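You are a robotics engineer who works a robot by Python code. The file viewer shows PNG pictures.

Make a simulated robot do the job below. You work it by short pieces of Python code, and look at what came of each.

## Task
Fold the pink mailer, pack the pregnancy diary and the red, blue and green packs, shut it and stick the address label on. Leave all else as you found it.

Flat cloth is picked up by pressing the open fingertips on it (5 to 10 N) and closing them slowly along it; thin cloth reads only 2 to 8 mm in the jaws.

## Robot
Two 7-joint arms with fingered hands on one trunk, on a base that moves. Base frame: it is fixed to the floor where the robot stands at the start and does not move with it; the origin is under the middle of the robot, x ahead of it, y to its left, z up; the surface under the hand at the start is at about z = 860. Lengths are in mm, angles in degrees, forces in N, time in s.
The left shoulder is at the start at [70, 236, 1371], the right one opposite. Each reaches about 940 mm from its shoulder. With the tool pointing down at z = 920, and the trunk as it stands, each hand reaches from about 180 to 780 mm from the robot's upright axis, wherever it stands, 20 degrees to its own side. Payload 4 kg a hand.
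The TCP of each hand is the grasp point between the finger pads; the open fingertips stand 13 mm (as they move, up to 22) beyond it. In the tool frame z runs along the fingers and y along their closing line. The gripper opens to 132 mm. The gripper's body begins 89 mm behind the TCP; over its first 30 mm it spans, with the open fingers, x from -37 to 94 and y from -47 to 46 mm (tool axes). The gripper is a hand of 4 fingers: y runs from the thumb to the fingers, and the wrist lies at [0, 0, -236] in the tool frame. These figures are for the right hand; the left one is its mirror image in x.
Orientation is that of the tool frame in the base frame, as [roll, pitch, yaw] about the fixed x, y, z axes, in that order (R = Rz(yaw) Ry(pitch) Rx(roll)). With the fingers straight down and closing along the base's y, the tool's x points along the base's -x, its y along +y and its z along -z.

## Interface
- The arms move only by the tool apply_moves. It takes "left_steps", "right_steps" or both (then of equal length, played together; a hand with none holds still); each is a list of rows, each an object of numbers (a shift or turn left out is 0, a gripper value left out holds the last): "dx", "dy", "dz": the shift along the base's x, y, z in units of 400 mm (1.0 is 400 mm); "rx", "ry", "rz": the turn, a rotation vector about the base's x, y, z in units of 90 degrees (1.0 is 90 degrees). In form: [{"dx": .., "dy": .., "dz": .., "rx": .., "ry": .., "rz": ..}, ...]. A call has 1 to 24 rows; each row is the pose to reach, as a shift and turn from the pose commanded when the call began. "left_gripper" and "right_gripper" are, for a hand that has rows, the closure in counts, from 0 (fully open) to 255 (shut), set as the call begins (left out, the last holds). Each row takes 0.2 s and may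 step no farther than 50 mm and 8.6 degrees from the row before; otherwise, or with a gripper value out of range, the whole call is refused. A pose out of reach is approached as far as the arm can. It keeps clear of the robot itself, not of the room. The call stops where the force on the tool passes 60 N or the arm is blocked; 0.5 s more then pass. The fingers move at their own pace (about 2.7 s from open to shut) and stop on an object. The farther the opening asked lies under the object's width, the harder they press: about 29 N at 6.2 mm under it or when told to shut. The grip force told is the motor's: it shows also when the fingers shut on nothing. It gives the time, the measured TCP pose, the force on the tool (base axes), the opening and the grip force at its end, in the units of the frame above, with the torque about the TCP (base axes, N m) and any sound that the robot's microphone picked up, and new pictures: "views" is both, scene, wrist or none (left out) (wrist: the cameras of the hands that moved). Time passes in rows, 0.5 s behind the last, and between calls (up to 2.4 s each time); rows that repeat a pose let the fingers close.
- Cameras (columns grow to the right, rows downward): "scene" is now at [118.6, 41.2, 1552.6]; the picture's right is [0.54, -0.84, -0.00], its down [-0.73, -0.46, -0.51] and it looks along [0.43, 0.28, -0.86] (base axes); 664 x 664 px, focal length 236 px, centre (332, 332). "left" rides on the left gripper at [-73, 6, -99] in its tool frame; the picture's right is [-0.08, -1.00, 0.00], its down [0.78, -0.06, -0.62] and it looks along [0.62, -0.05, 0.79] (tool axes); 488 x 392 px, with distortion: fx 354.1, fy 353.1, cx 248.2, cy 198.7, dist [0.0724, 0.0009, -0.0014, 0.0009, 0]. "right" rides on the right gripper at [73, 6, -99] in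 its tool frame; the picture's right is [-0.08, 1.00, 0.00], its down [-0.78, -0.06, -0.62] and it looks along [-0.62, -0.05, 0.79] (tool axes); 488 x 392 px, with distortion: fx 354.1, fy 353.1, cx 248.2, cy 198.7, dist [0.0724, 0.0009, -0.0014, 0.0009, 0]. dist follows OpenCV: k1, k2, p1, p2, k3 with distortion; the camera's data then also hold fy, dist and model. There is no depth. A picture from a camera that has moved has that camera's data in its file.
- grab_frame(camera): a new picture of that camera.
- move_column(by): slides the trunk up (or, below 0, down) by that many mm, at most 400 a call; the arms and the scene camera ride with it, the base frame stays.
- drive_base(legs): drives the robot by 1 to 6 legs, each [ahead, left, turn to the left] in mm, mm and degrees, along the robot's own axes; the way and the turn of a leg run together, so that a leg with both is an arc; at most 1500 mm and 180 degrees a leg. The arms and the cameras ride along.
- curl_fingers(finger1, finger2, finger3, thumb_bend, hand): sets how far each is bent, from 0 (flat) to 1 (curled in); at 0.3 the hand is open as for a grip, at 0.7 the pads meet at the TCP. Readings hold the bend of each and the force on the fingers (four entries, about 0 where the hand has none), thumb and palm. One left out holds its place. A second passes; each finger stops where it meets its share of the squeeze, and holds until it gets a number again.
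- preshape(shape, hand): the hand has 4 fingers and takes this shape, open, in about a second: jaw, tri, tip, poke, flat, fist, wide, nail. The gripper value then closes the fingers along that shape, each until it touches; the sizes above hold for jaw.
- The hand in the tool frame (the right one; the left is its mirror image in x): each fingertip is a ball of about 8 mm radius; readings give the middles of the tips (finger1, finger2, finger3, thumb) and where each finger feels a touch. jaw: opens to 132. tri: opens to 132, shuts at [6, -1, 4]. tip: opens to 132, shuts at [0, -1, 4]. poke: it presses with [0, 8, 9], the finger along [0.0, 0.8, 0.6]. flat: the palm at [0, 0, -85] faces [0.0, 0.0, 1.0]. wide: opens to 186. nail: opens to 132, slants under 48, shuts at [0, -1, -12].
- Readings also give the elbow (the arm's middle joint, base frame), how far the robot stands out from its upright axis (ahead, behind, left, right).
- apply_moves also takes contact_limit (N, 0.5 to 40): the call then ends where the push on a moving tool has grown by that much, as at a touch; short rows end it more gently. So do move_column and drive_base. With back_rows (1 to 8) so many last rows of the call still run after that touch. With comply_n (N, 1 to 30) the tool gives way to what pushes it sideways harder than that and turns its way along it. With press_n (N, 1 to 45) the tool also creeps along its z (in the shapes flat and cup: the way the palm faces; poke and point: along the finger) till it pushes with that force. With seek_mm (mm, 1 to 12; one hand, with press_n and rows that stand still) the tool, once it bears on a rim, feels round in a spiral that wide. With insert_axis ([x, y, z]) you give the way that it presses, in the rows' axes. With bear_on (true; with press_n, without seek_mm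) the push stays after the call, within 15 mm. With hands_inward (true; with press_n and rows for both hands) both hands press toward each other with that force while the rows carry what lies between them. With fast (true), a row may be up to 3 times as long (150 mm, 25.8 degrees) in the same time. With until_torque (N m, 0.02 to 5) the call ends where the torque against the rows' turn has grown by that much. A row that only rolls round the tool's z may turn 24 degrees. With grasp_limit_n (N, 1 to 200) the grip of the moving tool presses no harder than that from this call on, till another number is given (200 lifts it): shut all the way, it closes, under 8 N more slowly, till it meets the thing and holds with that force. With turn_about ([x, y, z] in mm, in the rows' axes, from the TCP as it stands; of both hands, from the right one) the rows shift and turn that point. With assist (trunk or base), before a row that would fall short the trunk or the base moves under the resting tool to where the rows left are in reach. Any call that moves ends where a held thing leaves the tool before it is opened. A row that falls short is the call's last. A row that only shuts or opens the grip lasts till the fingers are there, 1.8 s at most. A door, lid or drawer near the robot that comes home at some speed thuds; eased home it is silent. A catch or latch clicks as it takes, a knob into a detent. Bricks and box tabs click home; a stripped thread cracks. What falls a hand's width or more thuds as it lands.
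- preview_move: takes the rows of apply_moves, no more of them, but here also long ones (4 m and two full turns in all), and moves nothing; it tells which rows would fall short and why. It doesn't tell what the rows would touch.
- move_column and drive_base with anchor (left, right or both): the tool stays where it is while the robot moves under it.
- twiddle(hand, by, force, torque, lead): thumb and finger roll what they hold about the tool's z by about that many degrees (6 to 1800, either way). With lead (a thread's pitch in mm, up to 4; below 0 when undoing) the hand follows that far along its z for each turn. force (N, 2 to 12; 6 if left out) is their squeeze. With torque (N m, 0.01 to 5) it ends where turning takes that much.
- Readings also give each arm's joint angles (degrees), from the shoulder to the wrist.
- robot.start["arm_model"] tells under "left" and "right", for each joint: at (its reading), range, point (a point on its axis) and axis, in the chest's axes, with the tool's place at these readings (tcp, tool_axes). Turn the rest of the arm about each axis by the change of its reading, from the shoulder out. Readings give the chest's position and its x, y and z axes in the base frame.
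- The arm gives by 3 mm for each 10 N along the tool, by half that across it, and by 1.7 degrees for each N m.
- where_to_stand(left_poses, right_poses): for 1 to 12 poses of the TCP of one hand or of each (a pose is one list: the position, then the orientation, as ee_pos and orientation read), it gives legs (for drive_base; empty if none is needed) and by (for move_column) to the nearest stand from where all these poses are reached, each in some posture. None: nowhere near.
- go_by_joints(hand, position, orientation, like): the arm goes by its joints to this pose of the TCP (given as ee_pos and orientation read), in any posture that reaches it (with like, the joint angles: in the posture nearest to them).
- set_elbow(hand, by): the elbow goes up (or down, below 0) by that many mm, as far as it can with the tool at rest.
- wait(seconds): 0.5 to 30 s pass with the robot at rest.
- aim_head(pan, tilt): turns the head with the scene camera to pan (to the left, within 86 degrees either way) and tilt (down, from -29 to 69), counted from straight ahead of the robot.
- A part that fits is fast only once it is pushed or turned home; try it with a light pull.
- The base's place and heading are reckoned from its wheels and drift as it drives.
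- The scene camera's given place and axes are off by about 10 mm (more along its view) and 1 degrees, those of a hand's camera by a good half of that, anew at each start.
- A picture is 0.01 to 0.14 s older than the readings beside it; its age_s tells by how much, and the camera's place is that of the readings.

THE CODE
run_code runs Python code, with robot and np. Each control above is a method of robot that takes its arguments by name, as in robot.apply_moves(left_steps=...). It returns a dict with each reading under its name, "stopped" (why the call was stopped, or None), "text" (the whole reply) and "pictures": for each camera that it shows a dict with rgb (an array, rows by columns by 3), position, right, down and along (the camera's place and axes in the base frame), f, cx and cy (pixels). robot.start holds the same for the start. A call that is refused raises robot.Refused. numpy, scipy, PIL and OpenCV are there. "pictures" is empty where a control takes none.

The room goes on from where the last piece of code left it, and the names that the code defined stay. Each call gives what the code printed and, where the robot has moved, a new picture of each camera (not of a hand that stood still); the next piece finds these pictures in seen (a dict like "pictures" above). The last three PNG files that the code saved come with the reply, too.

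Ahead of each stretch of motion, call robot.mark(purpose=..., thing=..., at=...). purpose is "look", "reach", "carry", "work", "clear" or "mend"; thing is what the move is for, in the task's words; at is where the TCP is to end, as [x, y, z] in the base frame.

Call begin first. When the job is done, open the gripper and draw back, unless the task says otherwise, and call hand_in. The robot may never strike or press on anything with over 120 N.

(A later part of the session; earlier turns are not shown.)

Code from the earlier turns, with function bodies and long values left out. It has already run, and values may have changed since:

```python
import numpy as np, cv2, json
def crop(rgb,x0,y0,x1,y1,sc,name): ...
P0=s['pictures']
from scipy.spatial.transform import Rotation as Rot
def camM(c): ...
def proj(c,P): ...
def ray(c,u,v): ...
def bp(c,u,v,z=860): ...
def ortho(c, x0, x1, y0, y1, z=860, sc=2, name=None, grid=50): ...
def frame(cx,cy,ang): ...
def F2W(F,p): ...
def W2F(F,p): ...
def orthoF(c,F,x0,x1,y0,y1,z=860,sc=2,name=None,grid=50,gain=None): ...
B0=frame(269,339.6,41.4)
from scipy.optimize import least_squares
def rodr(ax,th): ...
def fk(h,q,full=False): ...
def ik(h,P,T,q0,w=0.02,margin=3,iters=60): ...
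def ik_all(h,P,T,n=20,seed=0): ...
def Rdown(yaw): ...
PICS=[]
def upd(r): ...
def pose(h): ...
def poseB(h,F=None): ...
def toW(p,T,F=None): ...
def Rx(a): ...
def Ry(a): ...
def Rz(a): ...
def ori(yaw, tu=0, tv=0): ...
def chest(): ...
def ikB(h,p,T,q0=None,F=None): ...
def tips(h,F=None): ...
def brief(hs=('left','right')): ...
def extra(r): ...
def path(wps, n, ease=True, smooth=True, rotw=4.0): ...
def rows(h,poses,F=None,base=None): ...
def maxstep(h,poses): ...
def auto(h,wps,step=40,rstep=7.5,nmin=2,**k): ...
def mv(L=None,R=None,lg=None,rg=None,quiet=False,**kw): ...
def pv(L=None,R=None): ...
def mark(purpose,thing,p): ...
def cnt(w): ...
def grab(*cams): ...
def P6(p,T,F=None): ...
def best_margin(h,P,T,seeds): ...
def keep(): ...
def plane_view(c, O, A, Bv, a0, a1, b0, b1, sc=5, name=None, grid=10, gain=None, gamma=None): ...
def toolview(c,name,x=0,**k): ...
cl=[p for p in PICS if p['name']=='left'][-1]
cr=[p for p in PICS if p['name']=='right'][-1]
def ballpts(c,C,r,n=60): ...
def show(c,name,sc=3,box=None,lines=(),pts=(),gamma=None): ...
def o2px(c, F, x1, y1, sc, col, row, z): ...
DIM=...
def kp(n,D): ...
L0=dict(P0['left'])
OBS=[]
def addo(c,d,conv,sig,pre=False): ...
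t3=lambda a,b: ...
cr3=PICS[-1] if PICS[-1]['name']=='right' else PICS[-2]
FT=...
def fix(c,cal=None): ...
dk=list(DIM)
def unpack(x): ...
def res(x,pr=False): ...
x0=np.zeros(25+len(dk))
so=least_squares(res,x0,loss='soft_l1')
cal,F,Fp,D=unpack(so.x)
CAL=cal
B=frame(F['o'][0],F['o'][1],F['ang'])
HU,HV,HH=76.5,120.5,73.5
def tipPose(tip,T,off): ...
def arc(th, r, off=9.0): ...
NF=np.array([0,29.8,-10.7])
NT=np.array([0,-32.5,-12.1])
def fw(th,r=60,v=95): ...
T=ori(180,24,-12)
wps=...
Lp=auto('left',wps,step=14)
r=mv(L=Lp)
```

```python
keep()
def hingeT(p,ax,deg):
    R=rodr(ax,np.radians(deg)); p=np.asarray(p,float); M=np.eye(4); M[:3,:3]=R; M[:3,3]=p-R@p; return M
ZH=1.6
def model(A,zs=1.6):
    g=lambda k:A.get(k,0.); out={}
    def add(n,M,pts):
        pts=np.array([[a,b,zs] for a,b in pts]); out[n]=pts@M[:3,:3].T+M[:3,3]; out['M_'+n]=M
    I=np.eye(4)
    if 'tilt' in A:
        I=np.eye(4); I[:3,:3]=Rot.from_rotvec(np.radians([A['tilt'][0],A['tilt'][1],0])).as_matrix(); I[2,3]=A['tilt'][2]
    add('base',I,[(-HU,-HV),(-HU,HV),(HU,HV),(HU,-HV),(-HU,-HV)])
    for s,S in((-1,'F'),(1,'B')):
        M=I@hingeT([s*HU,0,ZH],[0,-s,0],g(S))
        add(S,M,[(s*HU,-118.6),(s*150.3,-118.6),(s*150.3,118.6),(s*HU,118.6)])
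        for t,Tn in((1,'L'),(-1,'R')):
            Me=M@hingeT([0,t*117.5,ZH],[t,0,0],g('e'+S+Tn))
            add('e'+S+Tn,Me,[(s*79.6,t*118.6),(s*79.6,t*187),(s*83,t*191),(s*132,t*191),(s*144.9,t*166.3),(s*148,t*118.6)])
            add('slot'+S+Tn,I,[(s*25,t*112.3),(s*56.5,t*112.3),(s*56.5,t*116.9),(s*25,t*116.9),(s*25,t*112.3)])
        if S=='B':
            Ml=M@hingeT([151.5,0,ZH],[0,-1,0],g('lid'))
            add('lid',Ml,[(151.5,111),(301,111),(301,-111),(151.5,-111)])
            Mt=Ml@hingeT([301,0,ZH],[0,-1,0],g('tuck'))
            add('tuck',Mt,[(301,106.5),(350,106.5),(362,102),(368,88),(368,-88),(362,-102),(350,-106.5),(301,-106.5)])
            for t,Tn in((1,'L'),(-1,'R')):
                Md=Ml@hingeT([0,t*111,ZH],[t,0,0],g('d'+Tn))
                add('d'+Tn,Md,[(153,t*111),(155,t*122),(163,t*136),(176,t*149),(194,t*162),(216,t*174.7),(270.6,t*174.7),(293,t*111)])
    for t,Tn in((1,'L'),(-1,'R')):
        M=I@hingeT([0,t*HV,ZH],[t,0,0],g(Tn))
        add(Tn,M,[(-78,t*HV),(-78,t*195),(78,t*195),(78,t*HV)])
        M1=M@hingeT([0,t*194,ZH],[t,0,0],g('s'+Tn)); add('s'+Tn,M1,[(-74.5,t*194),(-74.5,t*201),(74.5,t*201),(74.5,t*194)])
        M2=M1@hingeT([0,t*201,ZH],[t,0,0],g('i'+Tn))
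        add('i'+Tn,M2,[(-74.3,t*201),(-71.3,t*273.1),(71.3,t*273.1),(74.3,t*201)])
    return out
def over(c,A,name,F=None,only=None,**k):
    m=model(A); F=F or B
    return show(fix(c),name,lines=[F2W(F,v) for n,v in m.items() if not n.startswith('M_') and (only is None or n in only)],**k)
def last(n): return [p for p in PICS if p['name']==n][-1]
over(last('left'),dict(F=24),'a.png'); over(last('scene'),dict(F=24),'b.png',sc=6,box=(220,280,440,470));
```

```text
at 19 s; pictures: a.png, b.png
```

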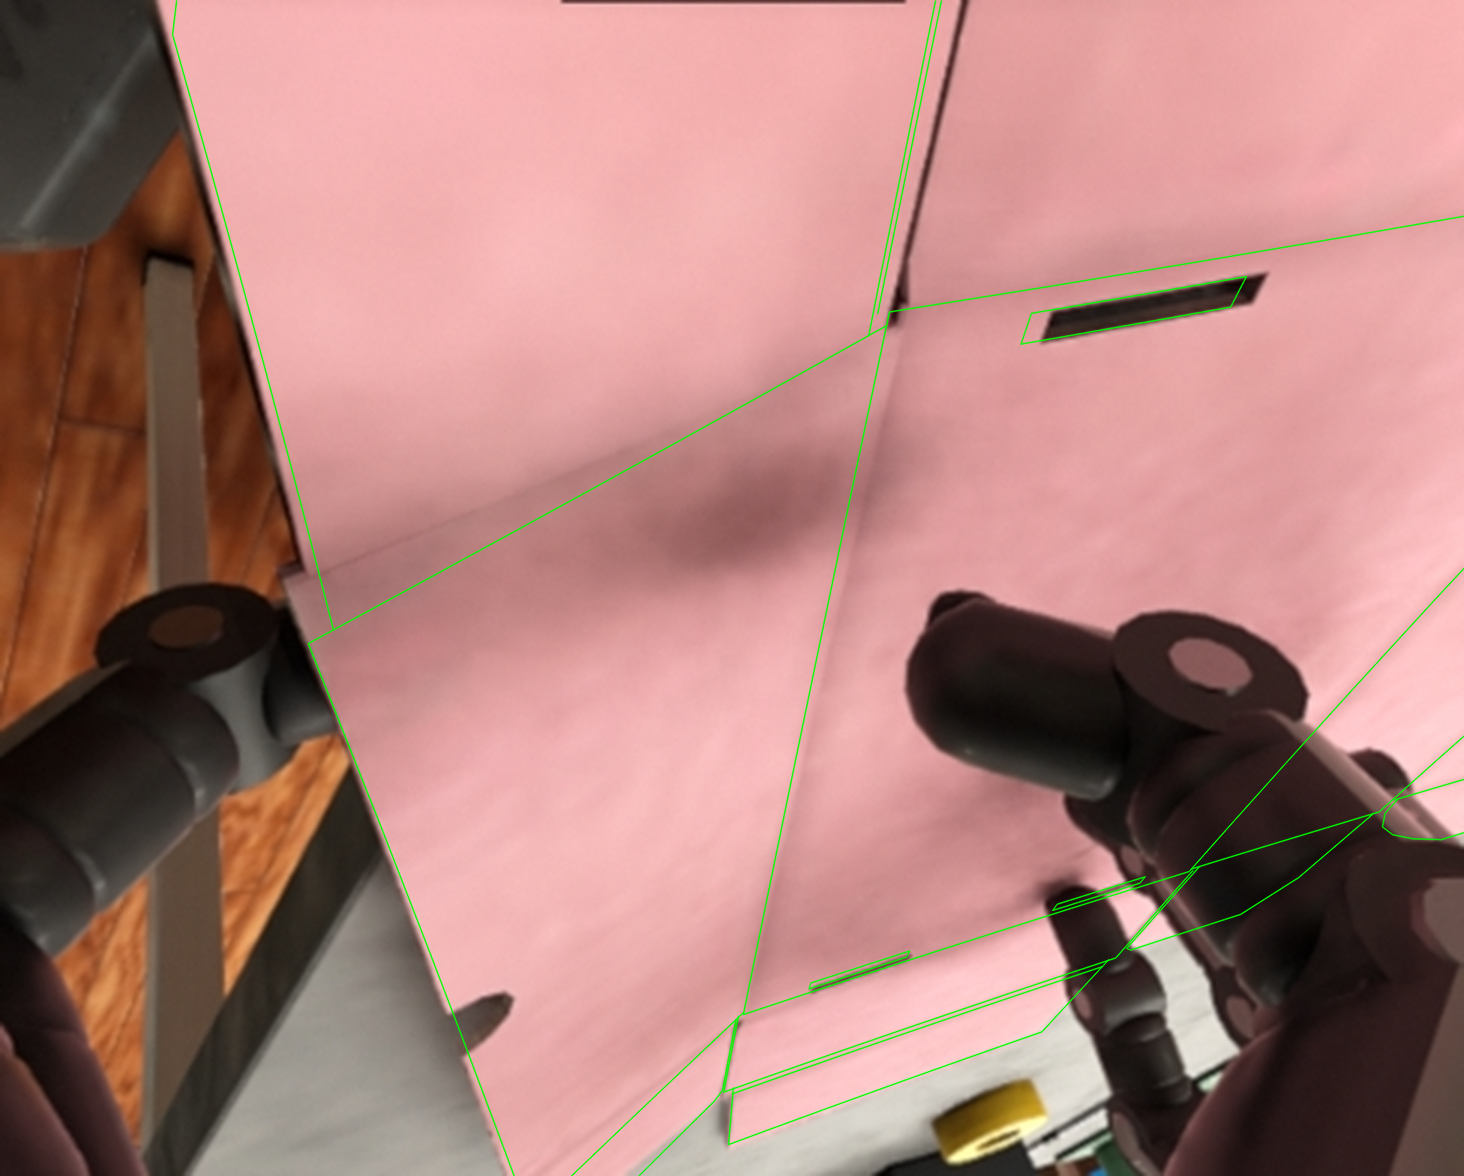

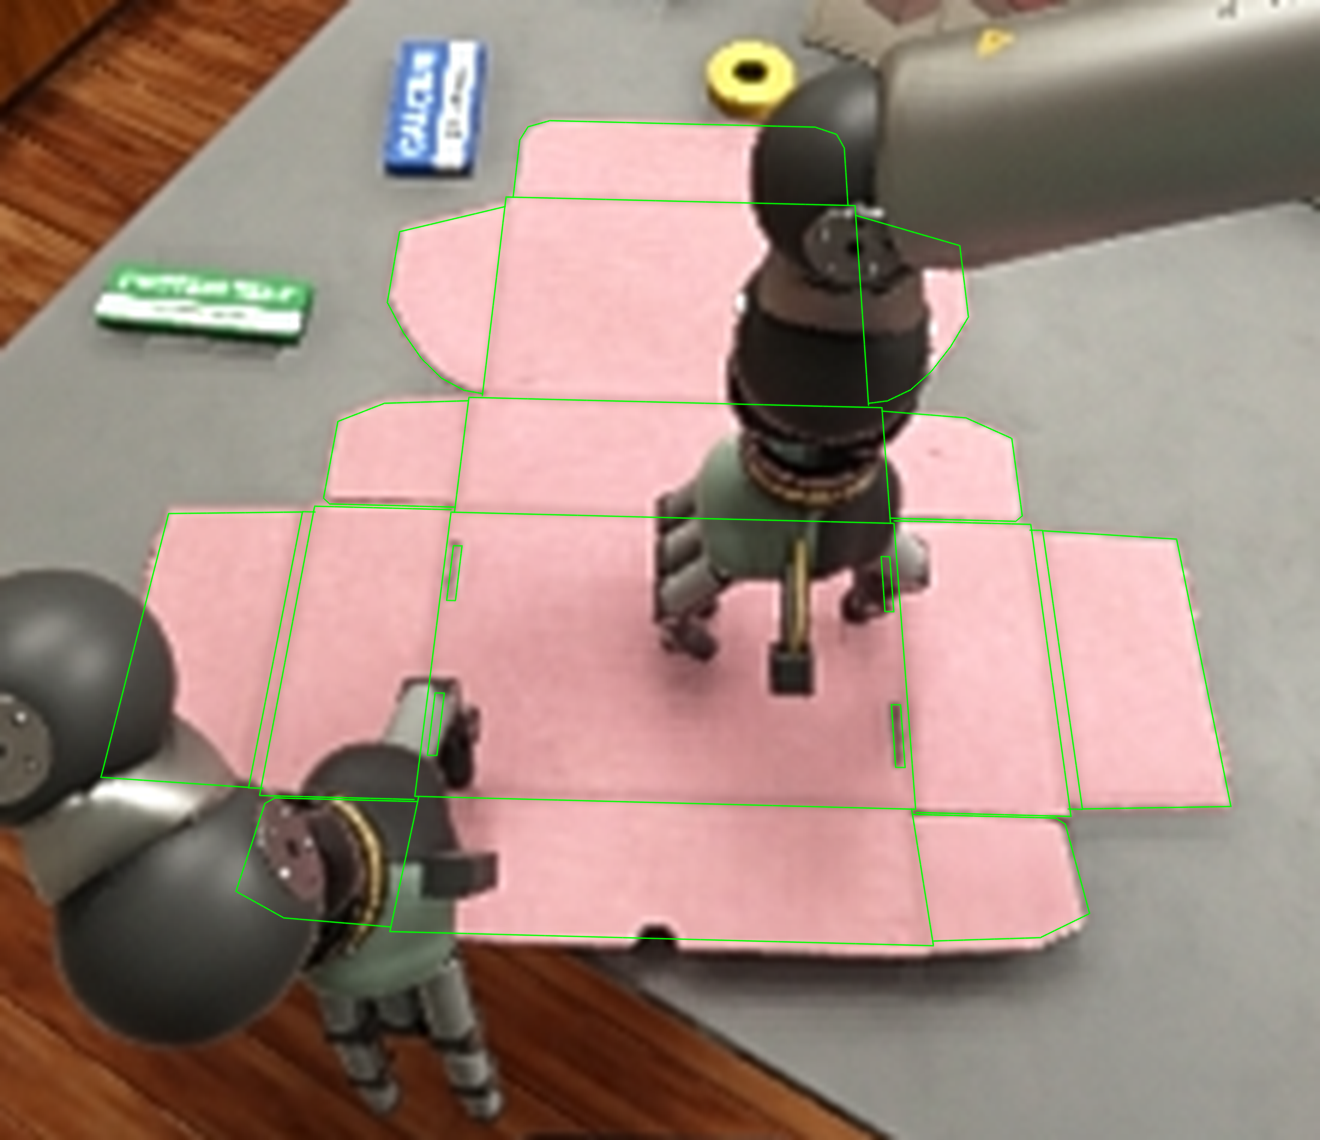

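```python
def hold(h,n=30,k=4):
    z=[dict(dx=0.0)]*k
    r=upd(robot.apply_moves(**{h+'_steps':z},press_n=n,bear_on=True)); extra(r); brief()
hold('right',30)
r=mv(L=[fw(t) for t in (30,38,48,58,66,70)])
print(r.get('left_touch'))
r=mv(L=[fw(t) for t in (75,84,94,104,112,115,115)]); brief(['right'])
```

```text
> left_mean force: [-0.63, -0.06, -5.59]
   > left_touch: [-, [0.7, 26.3, -14.9], -, -]
   > right_mean force: [0.11, -2.59, 26.17]
   > right_touch: [[22.6, 39.3, 14.4], [0.5, 39.4, 14.2], [-22.4, 38.6, 13.6], [0.0, -44.8, 13.2]]
   > right joints allow a turn about the tool's z of: [100.0, -270.0]
t 19.8 stopped None
left p [-101.    92.2   16.8] z [ 0.336 -0.209 -0.919] y [-0.939  0.    -0.343] F [-0.7  1.1 -6. ] M [-0.04 -0.17  0.01] w 42.3 gf 0.1 nail ff [0.0, 5.6, 0.0, 0.0, 0.0, 0.0]
    tips [[-199.1, 116.8, -11.7], [-133.4, 94.5, 16.6], [-202.8, 72.8, -2.8], [-74.5, 95.0, 39.0]] q [47.5, 44.7, -94.5, 132.4, -55.3, -61.8, -29.9]
right p [ 21.6 -55.7  15.6] z [ 0.002  0.003 -1.   ] y [0.    1.    0.003] F [-2.6 -1.7 30.7] M [-0.    0.15 -0.13] w 60.8 gf 0.0 jaw ff [6.7, 6.4, 3.9, 0.0, 13.8, 0.0]
    tips [[-1.1, -17.8, 10.9], [21.9, -17.3, 11.0], [45.4, -16.9, 10.7], [22.0, -95.8, 11.5]] q [86.4, 16.0, -119.4, 100.3, -60.3, -8.7, 83.6]
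   > left_touch: [-, [0.0, 25.2, -12.0], -, -]
   > right_touch: [[22.3, 38.1, 14.6], [-1.1, 39.3, 14.7], [-25.9, 38.6, 15.2], [-1.4, -45.1, 13.9]]
   > left joints allow a turn about the tool's z of: [160.0, -180.0]
t 21.5 stopped None
left p [-77.4  91.8  51.6] z [ 0.217 -0.205 -0.954] y [-0.975 -0.006 -0.22 ] F [-2.9  0.4 -3.8] M [ 0.   -0.12  0.01] w 43.4 gf 0.1 nail ff [0.1, 4.1, 0.1, 0.0, 0.0, 0.0]
    tips [[-178.5, 115.7, 36.0], [-109.6, 93.8, 55.6], [-180.7, 71.6, 45.1], [-48.4, 94.7, 70.3]] q [58.7, 41.0, -91.8, 131.7, -72.5, -44.2, -11.3]
[None, [0.0, 25.2, -12.0], None, None]
   > left_touch: [-, [-5.4, 25.7, -1.1], -, -]
   > right_touch: [[24.6, 38.9, 14.2], [0.4, 39.1, 14.1], [-21.5, 38.6, 13.5], [1.6, -44.7, 14.5]]
   > left joints allow a turn about the tool's z of: [160.0, -190.0]
t 23.4 stopped None
left p [-28.7  93.   53.7] z [ 0.113 -0.205 -0.972] y [-0.993  0.004 -0.116] F [-3.4 -0.4 -0.4] M [-0.02  0.02  0.01] w 41.4 gf 0.0 nail ff [0.1, 3.5, 0.0, 0.0, 0.0, 0.0]
    tips [[-130.7, 117.8, 48.9], [-59.2, 95.1, 61.1], [-132.3, 73.8, 58.2], [2.2, 95.6, 69.2]] q [61.9, 40.1, -87.4, 121.0, -72.4, -29.8, -18.9]
t 23.4 stopped None
right p [ 21.7 -56.2  15.6] z [ 0.005  0.005 -1.   ] y [0.    1.    0.005] F [-1.1 -1.8 29.3] M [ 0.1   0.04 -0.09] w 60.8 gf 0.1 jaw ff [7.7, 2.5, 7.4, 0.0, 12.0, 0.1]
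    tips [[-1.8, -17.3, 10.2], [22.0, -17.8, 11.1], [45.5, -17.4, 10.8], [21.4, -96.0, 12.6]] q [86.2, 16.2, -119.5, 100.3, -60.0, -9.0, 83.4]
at 23 s; pictures: scene, left
```

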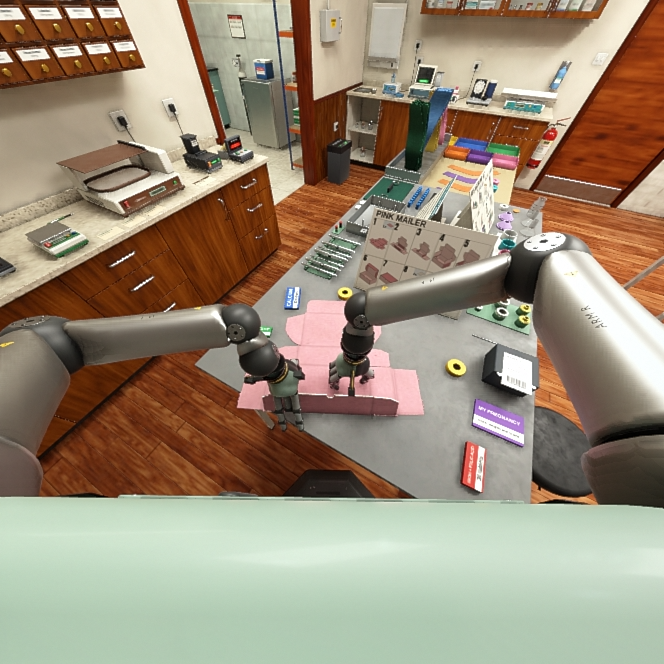

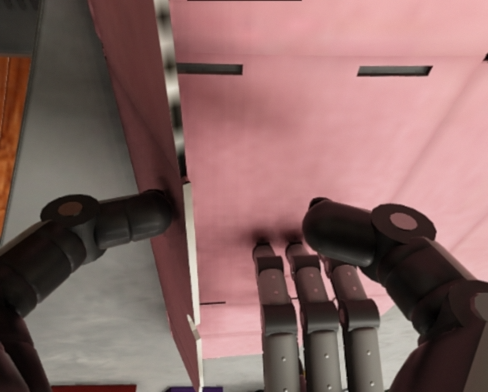

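```python
keep(); over(last('left'),dict(F=114),'a.png',sc=2.5)
r=mv(L=[fw(t) for t in (109,98,86,76,72,72)])
g=grab('left','scene')
over(g['left'],dict(F=85),'b.png',sc=2.5);
```

```text
> left_touch: [-, [0.0, 23.1, -11.8], -, -]
   > right_touch: [[24.1, 39.3, 13.7], [0.7, 39.0, 15.4], [-22.1, 38.6, 15.5], [0.8, -45.4, 14.0]]
   > left joints allow a turn about the tool's z of: [160.0, -190.0]
t 25.0 stopped None
left p [-71.9  93.6  51.4] z [ 0.218 -0.209 -0.953] y [-0.975 -0.004 -0.222] F [-1.5  0.2  0. ] M [ 0.   -0.01 -0.02] w 42.6 gf 0.1 nail ff [0.1, 0.7, 0.0, 0.1, 0.0, 0.0]
    tips [[-172.9, 117.8, 35.5], [-103.2, 95.9, 53.7], [-175.3, 73.8, 44.8], [-42.8, 96.6, 70.1]] q [58.3, 41.5, -90.7, 130.8, -72.0, -43.4, -13.4]
at 25 s; pictures: scene, left, a.png, b.png
```

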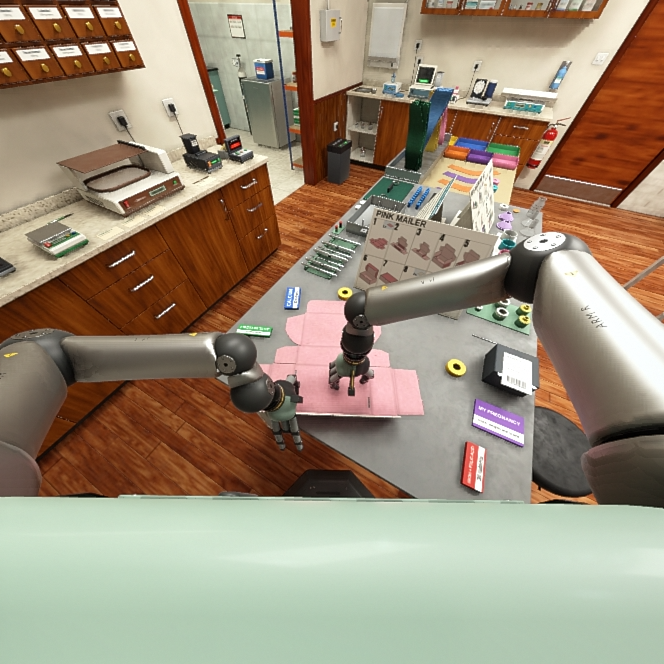

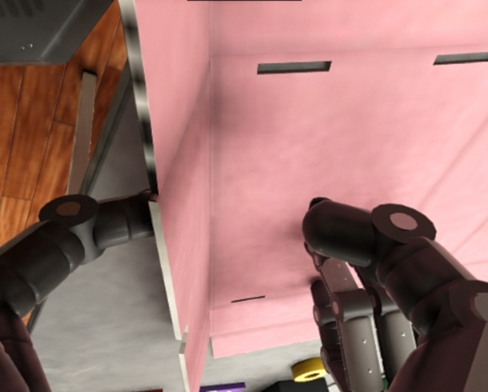

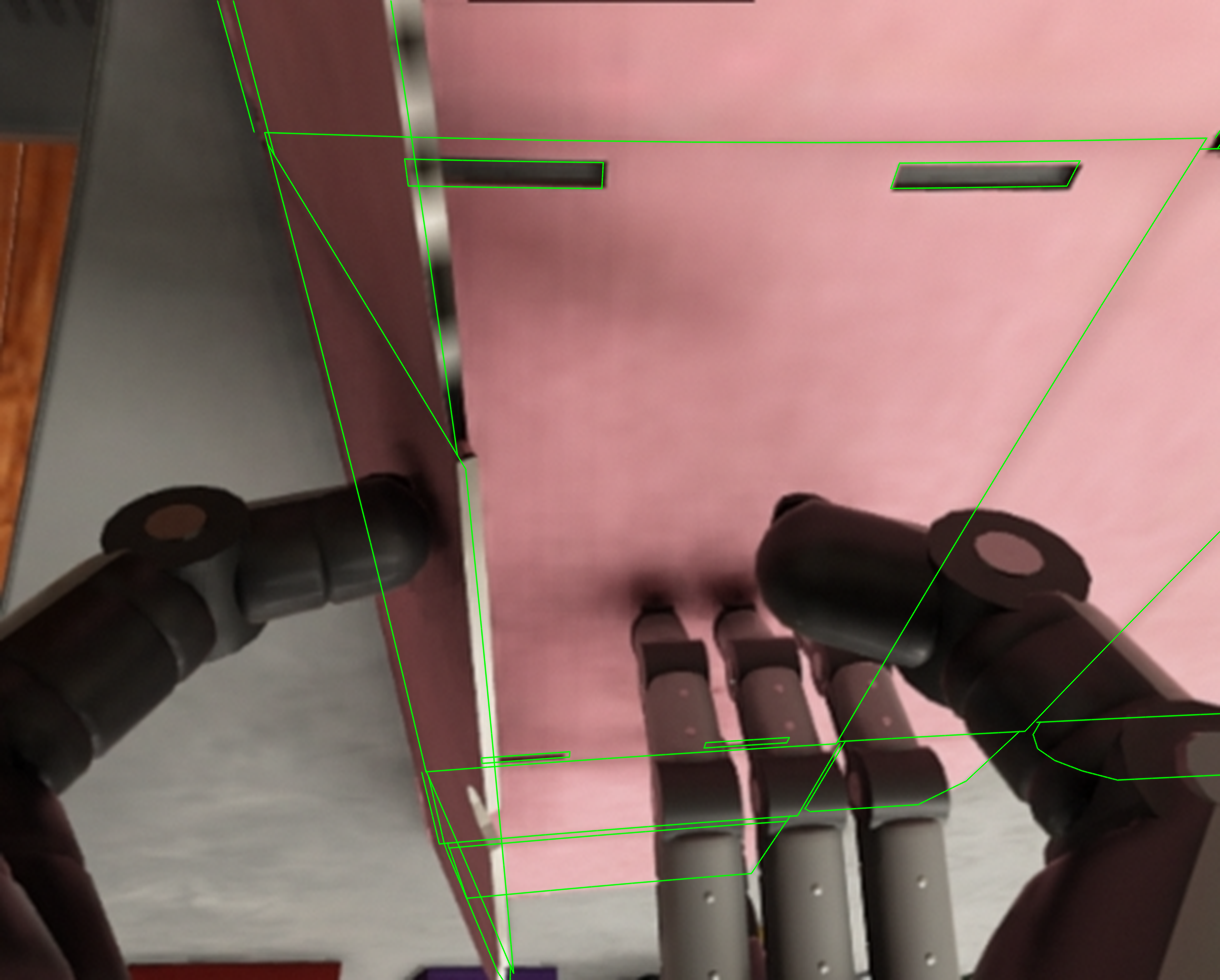

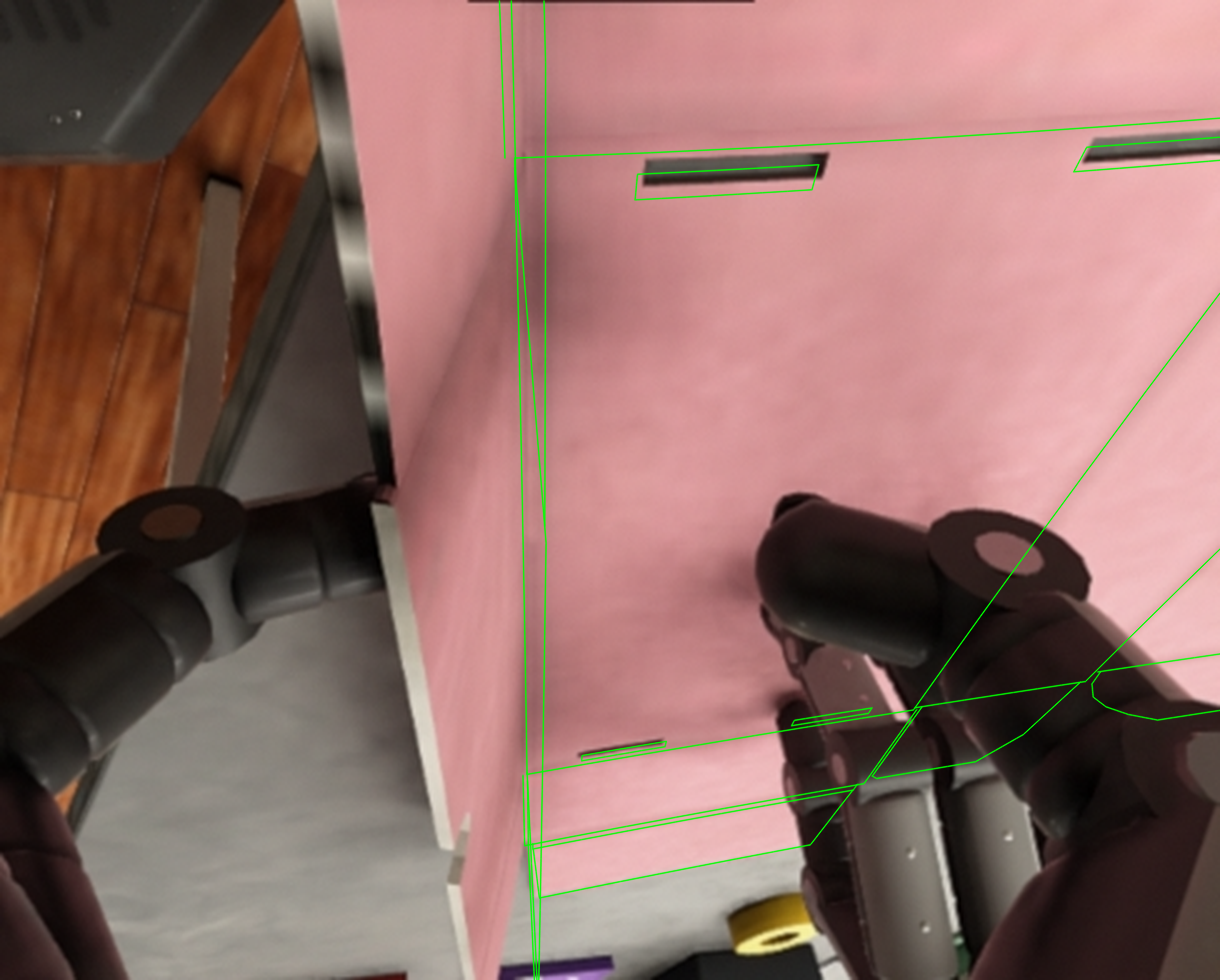

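```python
keep()
r=mv(L=[fw(t) for t in (78,90,104,118,131,141,145,145)])
g=grab('left'); over(g['left'],dict(F=144),'a.png',sc=2.2)
r=mv(L=[fw(t) for t in (139,125,108,92,80,74,72)])
g=grab('left'); over(g['left'],dict(F=85),'b.png',sc=2.2);
```

```text
> left_touch: [-, [-4.6, 29.0, -2.7], -, -]
   > right_touch: [[24.5, 38.8, 14.9], [0.7, 39.6, 14.3], [-20.8, 38.5, 14.5], [3.0, -44.0, 12.7]]
   > left joints allow a turn about the tool's z of: [150.0, -200.0]
t 27.1 stopped None
left p [-4.9 90.5 37.2] z [ 0.077 -0.214 -0.974] y [-0.997  0.004 -0.08 ] F [-10.4   1.4   6.5] M [0.02 0.21 0.01] w 44.4 gf 0.1 nail ff [0.0, 11.8, 0.0, 0.1, 0.1, 0.0]
    tips [[-106.9, 115.4, 35.8], [-38.7, 93.4, 46.8], [-108.2, 71.5, 45.6], [26.6, 93.3, 51.5]] q [61.1, 38.5, -86.2, 113.3, -70.8, -26.1, -24.9]
   > right_touch: [[23.3, 38.1, 13.8], [-0.3, 38.9, 13.1], [-23.0, 39.0, 16.1], [0.1, -44.8, 14.3]]
   > left joints allow a turn about the tool's z of: [160.0, -190.0]
t 28.8 stopped None
left p [-67.7  94.7  50.5] z [ 0.225 -0.204 -0.953] y [-0.973 -0.004 -0.229] F [-0.3  0.6 -0.7] M [0.03 0.02 0.01] w 42.3 gf 0.1 nail ff [0.0, 0.2, 0.1, 0.0, 0.0, 0.1]
    tips [[-168.6, 118.7, 34.0], [-99.7, 97.0, 54.2], [-171.0, 74.7, 43.1], [-38.8, 97.5, 69.4]] q [58.7, 41.6, -91.2, 130.4, -71.4, -43.6, -13.8]
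at 29 s; pictures: scene, left, a.png, b.png
```

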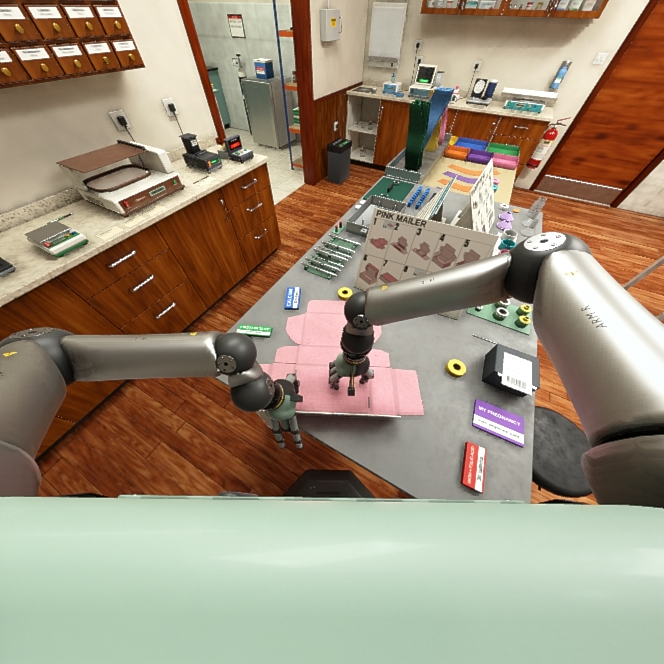

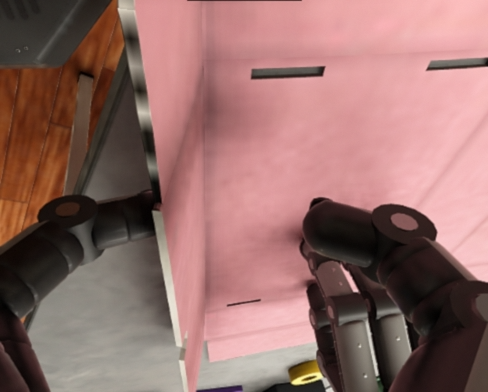

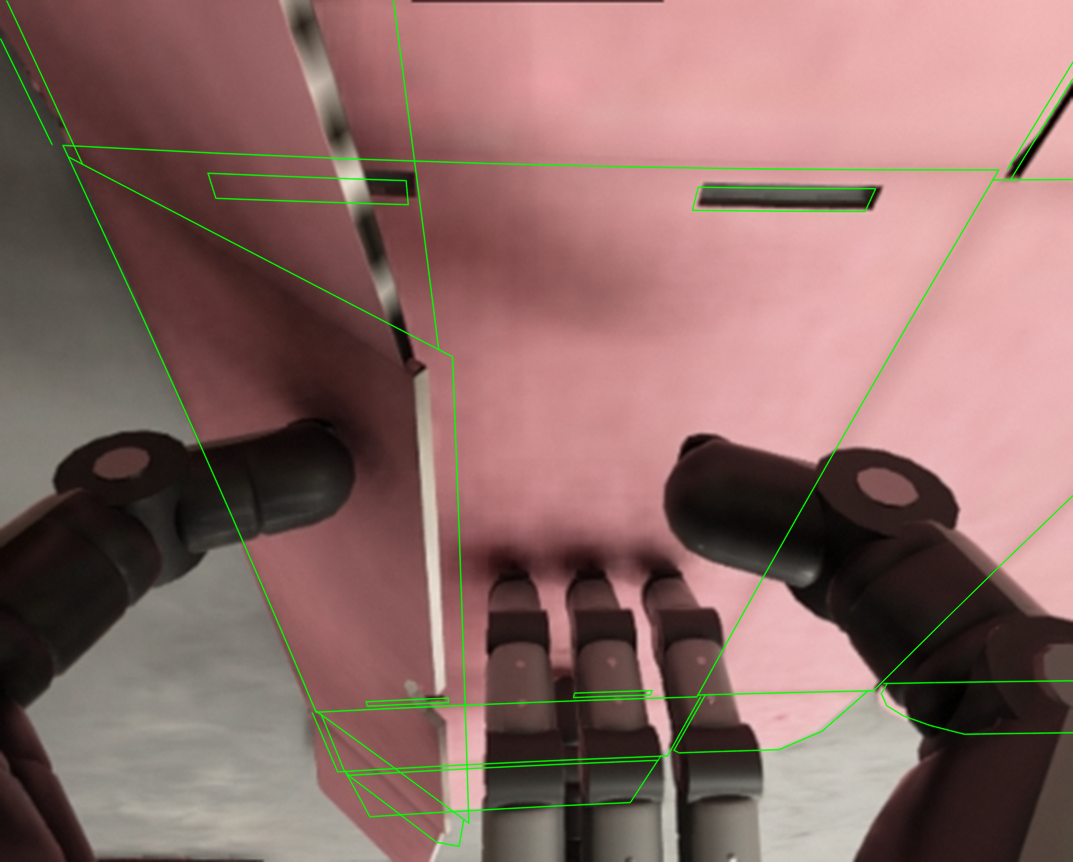

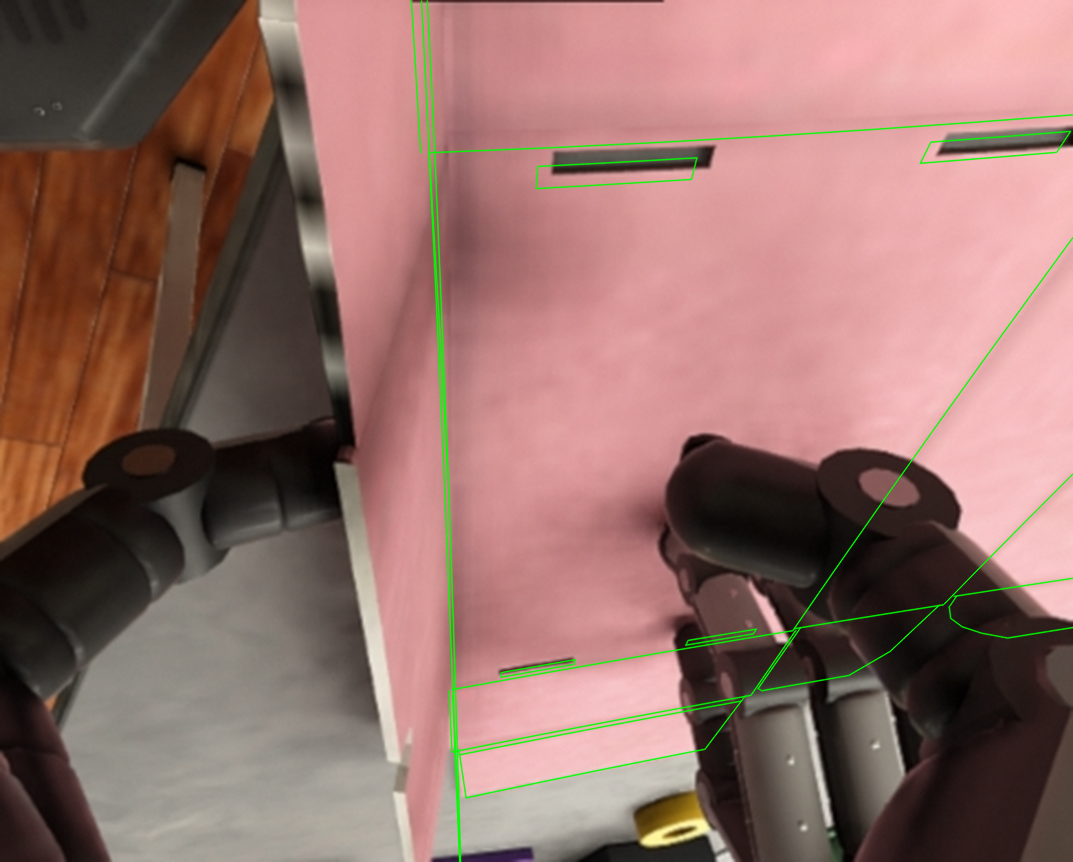

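```python
keep()
def seg_d(p,Q):
    best=None
    for a,b in zip(Q[:-1],Q[1:]):
        d=b-a; t=np.clip((p-a)@d/max(d@d,1e-9),0,1); e=p-a-t*d; s=np.linalg.norm(e)*(1 if d[0]*e[1]-d[1]*e[0]>0 else -1)
        if best is None or abs(s)<abs(best): best=s
    return best
def fitA(obs,A0,free,F0=None,posefree=True,zs=0.8,sp=(4,4,2)):
    # obs: (cam,panel,i or (i,j),(u,v)[,zs])
    F0=F0 or B
    def mk(x):
        A=dict(A0); A.update(zip(free,x[3:])); o=F2W(F0,[x[0],x[1],0]); F=frame(o[0],o[1],F0['ang']+x[2]); F['o'][2]=F0['o'][2]; return A,F
    def rs(x):
        A,F=mk(x); ms={}; r=[]
        for ob in obs:
            c,n,i,uv=ob[:4]; z=ob[4] if len(ob)>4 else (1.6 if n.startswith('slot') else zs)
            if z not in ms: ms[z]=model(A,z)
            m=ms[z]; cc=fix(c); w=(2. if c['name']=='scene' else 0.7)
            if isinstance(i,int): r+=list(w*(proj(cc,F2W(F,m[n][i]))-uv))
            else:
                L=np.linspace(m[n][i[0]],m[n][i[1]],12); L=F2W(F,L); L=L[(L-cc['position'])@cc['along']>8]
                r.append(w*seg_d(np.array(uv,float),proj(cc,L)))
        r+=list(x[:3]/np.array(sp)*(1 if posefree else 1000)); r+=list((x[3:]-x0[3:])/60)
        return np.array(r)
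    x0=np.r_[0,0,0,[A0.get(k,0.) for k in free]]
    so=least_squares(rs,x0,loss='soft_l1',diff_step=None,x_scale=1.0); A,F=mk(so.x)
    print('pose',so.x[:3].round(1),{k:round(A[k],1) for k in free},'res',so.fun[:-3-len(free)].round(1))
    return A,F
def sp_(sc,box=(0,0)): return lambda a,b:(a/sc-0.5+box[0],b/sc-0.5+box[1])
Ls=[p for p in PICS if p['name']=='left']; ca,cb=Ls[-3],Ls[-2]
s=sp_(2.2)
A,_=fitA([(ca,'F',2,s(420,370)),(ca,'F',(1,2),s(435,600)),(ca,'eFL',(4,5),s(298,10)),(ca,'eFL',(4,5),s(360,210)),(ca,'slotBL',0,s(691,208)),(ca,'slotBL',2,s(882,185))],dict(F=137),['F','eFL'])
over(ca,A,'a.png',F=_,sc=2.2)
A,_=fitA([(cb,'F',2,s(344,463)),(cb,'F',(1,2),s(385,700)),(cb,'eFL',4,s(278,20)),(cb,'slotFL',0,s(711,166)),(cb,'slotFL',2,s(552,151)),(cb,'slotBL',0,s(937,155))],dict(F=72),['F','eFL'])
over(cb,A,'b.png',F=_,sc=2.2);
```

```text
pose [-1.8  1.5 -0.8] {'F': np.float64(140.0), 'eFL': np.float64(-7.8)} res [ 0.4  0.6  0.   0.  -0.   0.4 -1.2 -1.9 -0.1]
pose [ 1.7  2.1 -0.7] {'F': np.float64(73.8), 'eFL': np.float64(-0.6)} res [ 0.   2.5  0.2  0.  -0.4 -0.8  0.3  0.9  0.1  0.1 -0.4]
at 29 s; pictures: a.png, b.png
```

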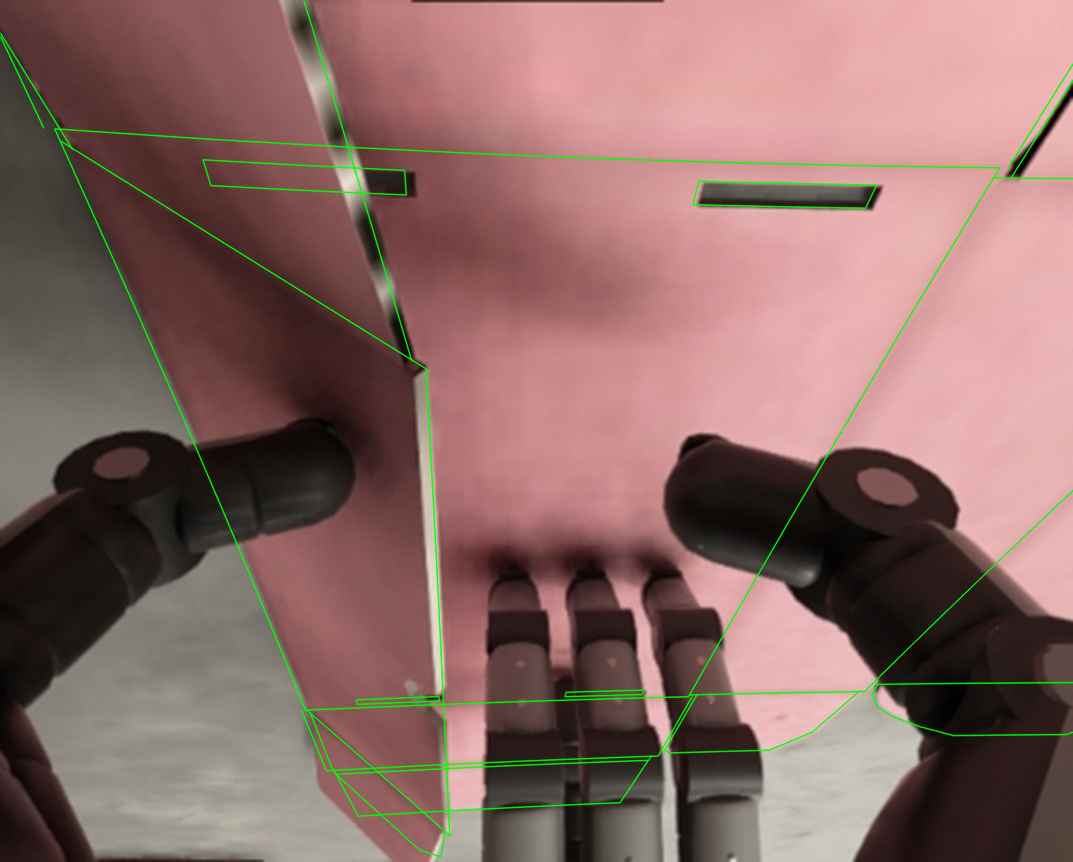

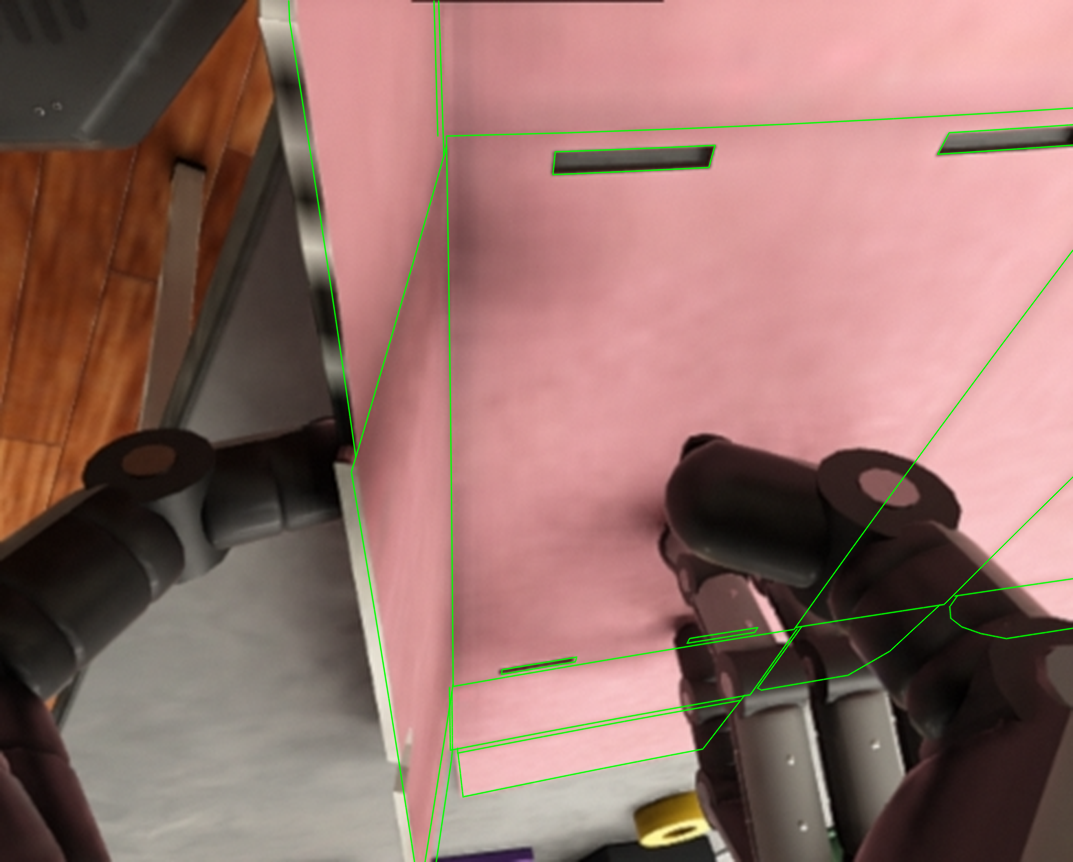

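```python
def toolpt(c,uv,x):
    cc=fix(c); P,T=c['tcp']; o=T.T@(cc['position']-P); d=T.T@ray(cc,*uv); return (o+d*(x-o[0])/d[0]).round(1)
print('open thumb',toolpt(L0,(464,221),-10.5),toolpt(L0,(470,294),-11.5))
print('jaw60 thumb',toolpt(cr,t3(148,546),10.5),' f1',toolpt(cr,t3(1366,188),23+9),' f2',toolpt(cr,t3(1278,472),9))
print('nail thumb',toolpt(cl,t3(1208,663),-10.5),toolpt(cl,t3(1470,915),-11.5),' f2',toolpt(cl,t3(207,627),-9))
# right hand's fingers seen from the left camera, and the thumb from the scene camera
c=fix(last('scene')); P,T=pose('right')
plane_view(c,P,-T[:,1],T[:,2],-110,110,-260,30,4,'a.png',gamma=0.7,grid=20)
c=fix(PICS[2]); P,T=PICS[0]['tcp']
plane_view(c,P,-T[:,1],T[:,2],-120,120,-260,30,4,'b.png',gamma=0.7,grid=20)
crop(L0['rgb'],330,150,488,392,5,'c.png')
```

```text
open thumb [-10.5 -69.7 -16.2] [-11.5 -56.2 -45.8]
jaw60 thumb [ 10.5 -43.4 -17.4]  f1 [ 32.   49.5 -15.3]  f2 [  9.   49.9 -14.2]
nail thumb [-10.5 -51.7 -18.2] [-11.5 -61.3 -48.7]  f2 [ -9.   50.2 -19.6]
at 29 s; pictures: a.png, b.png, c.png
```

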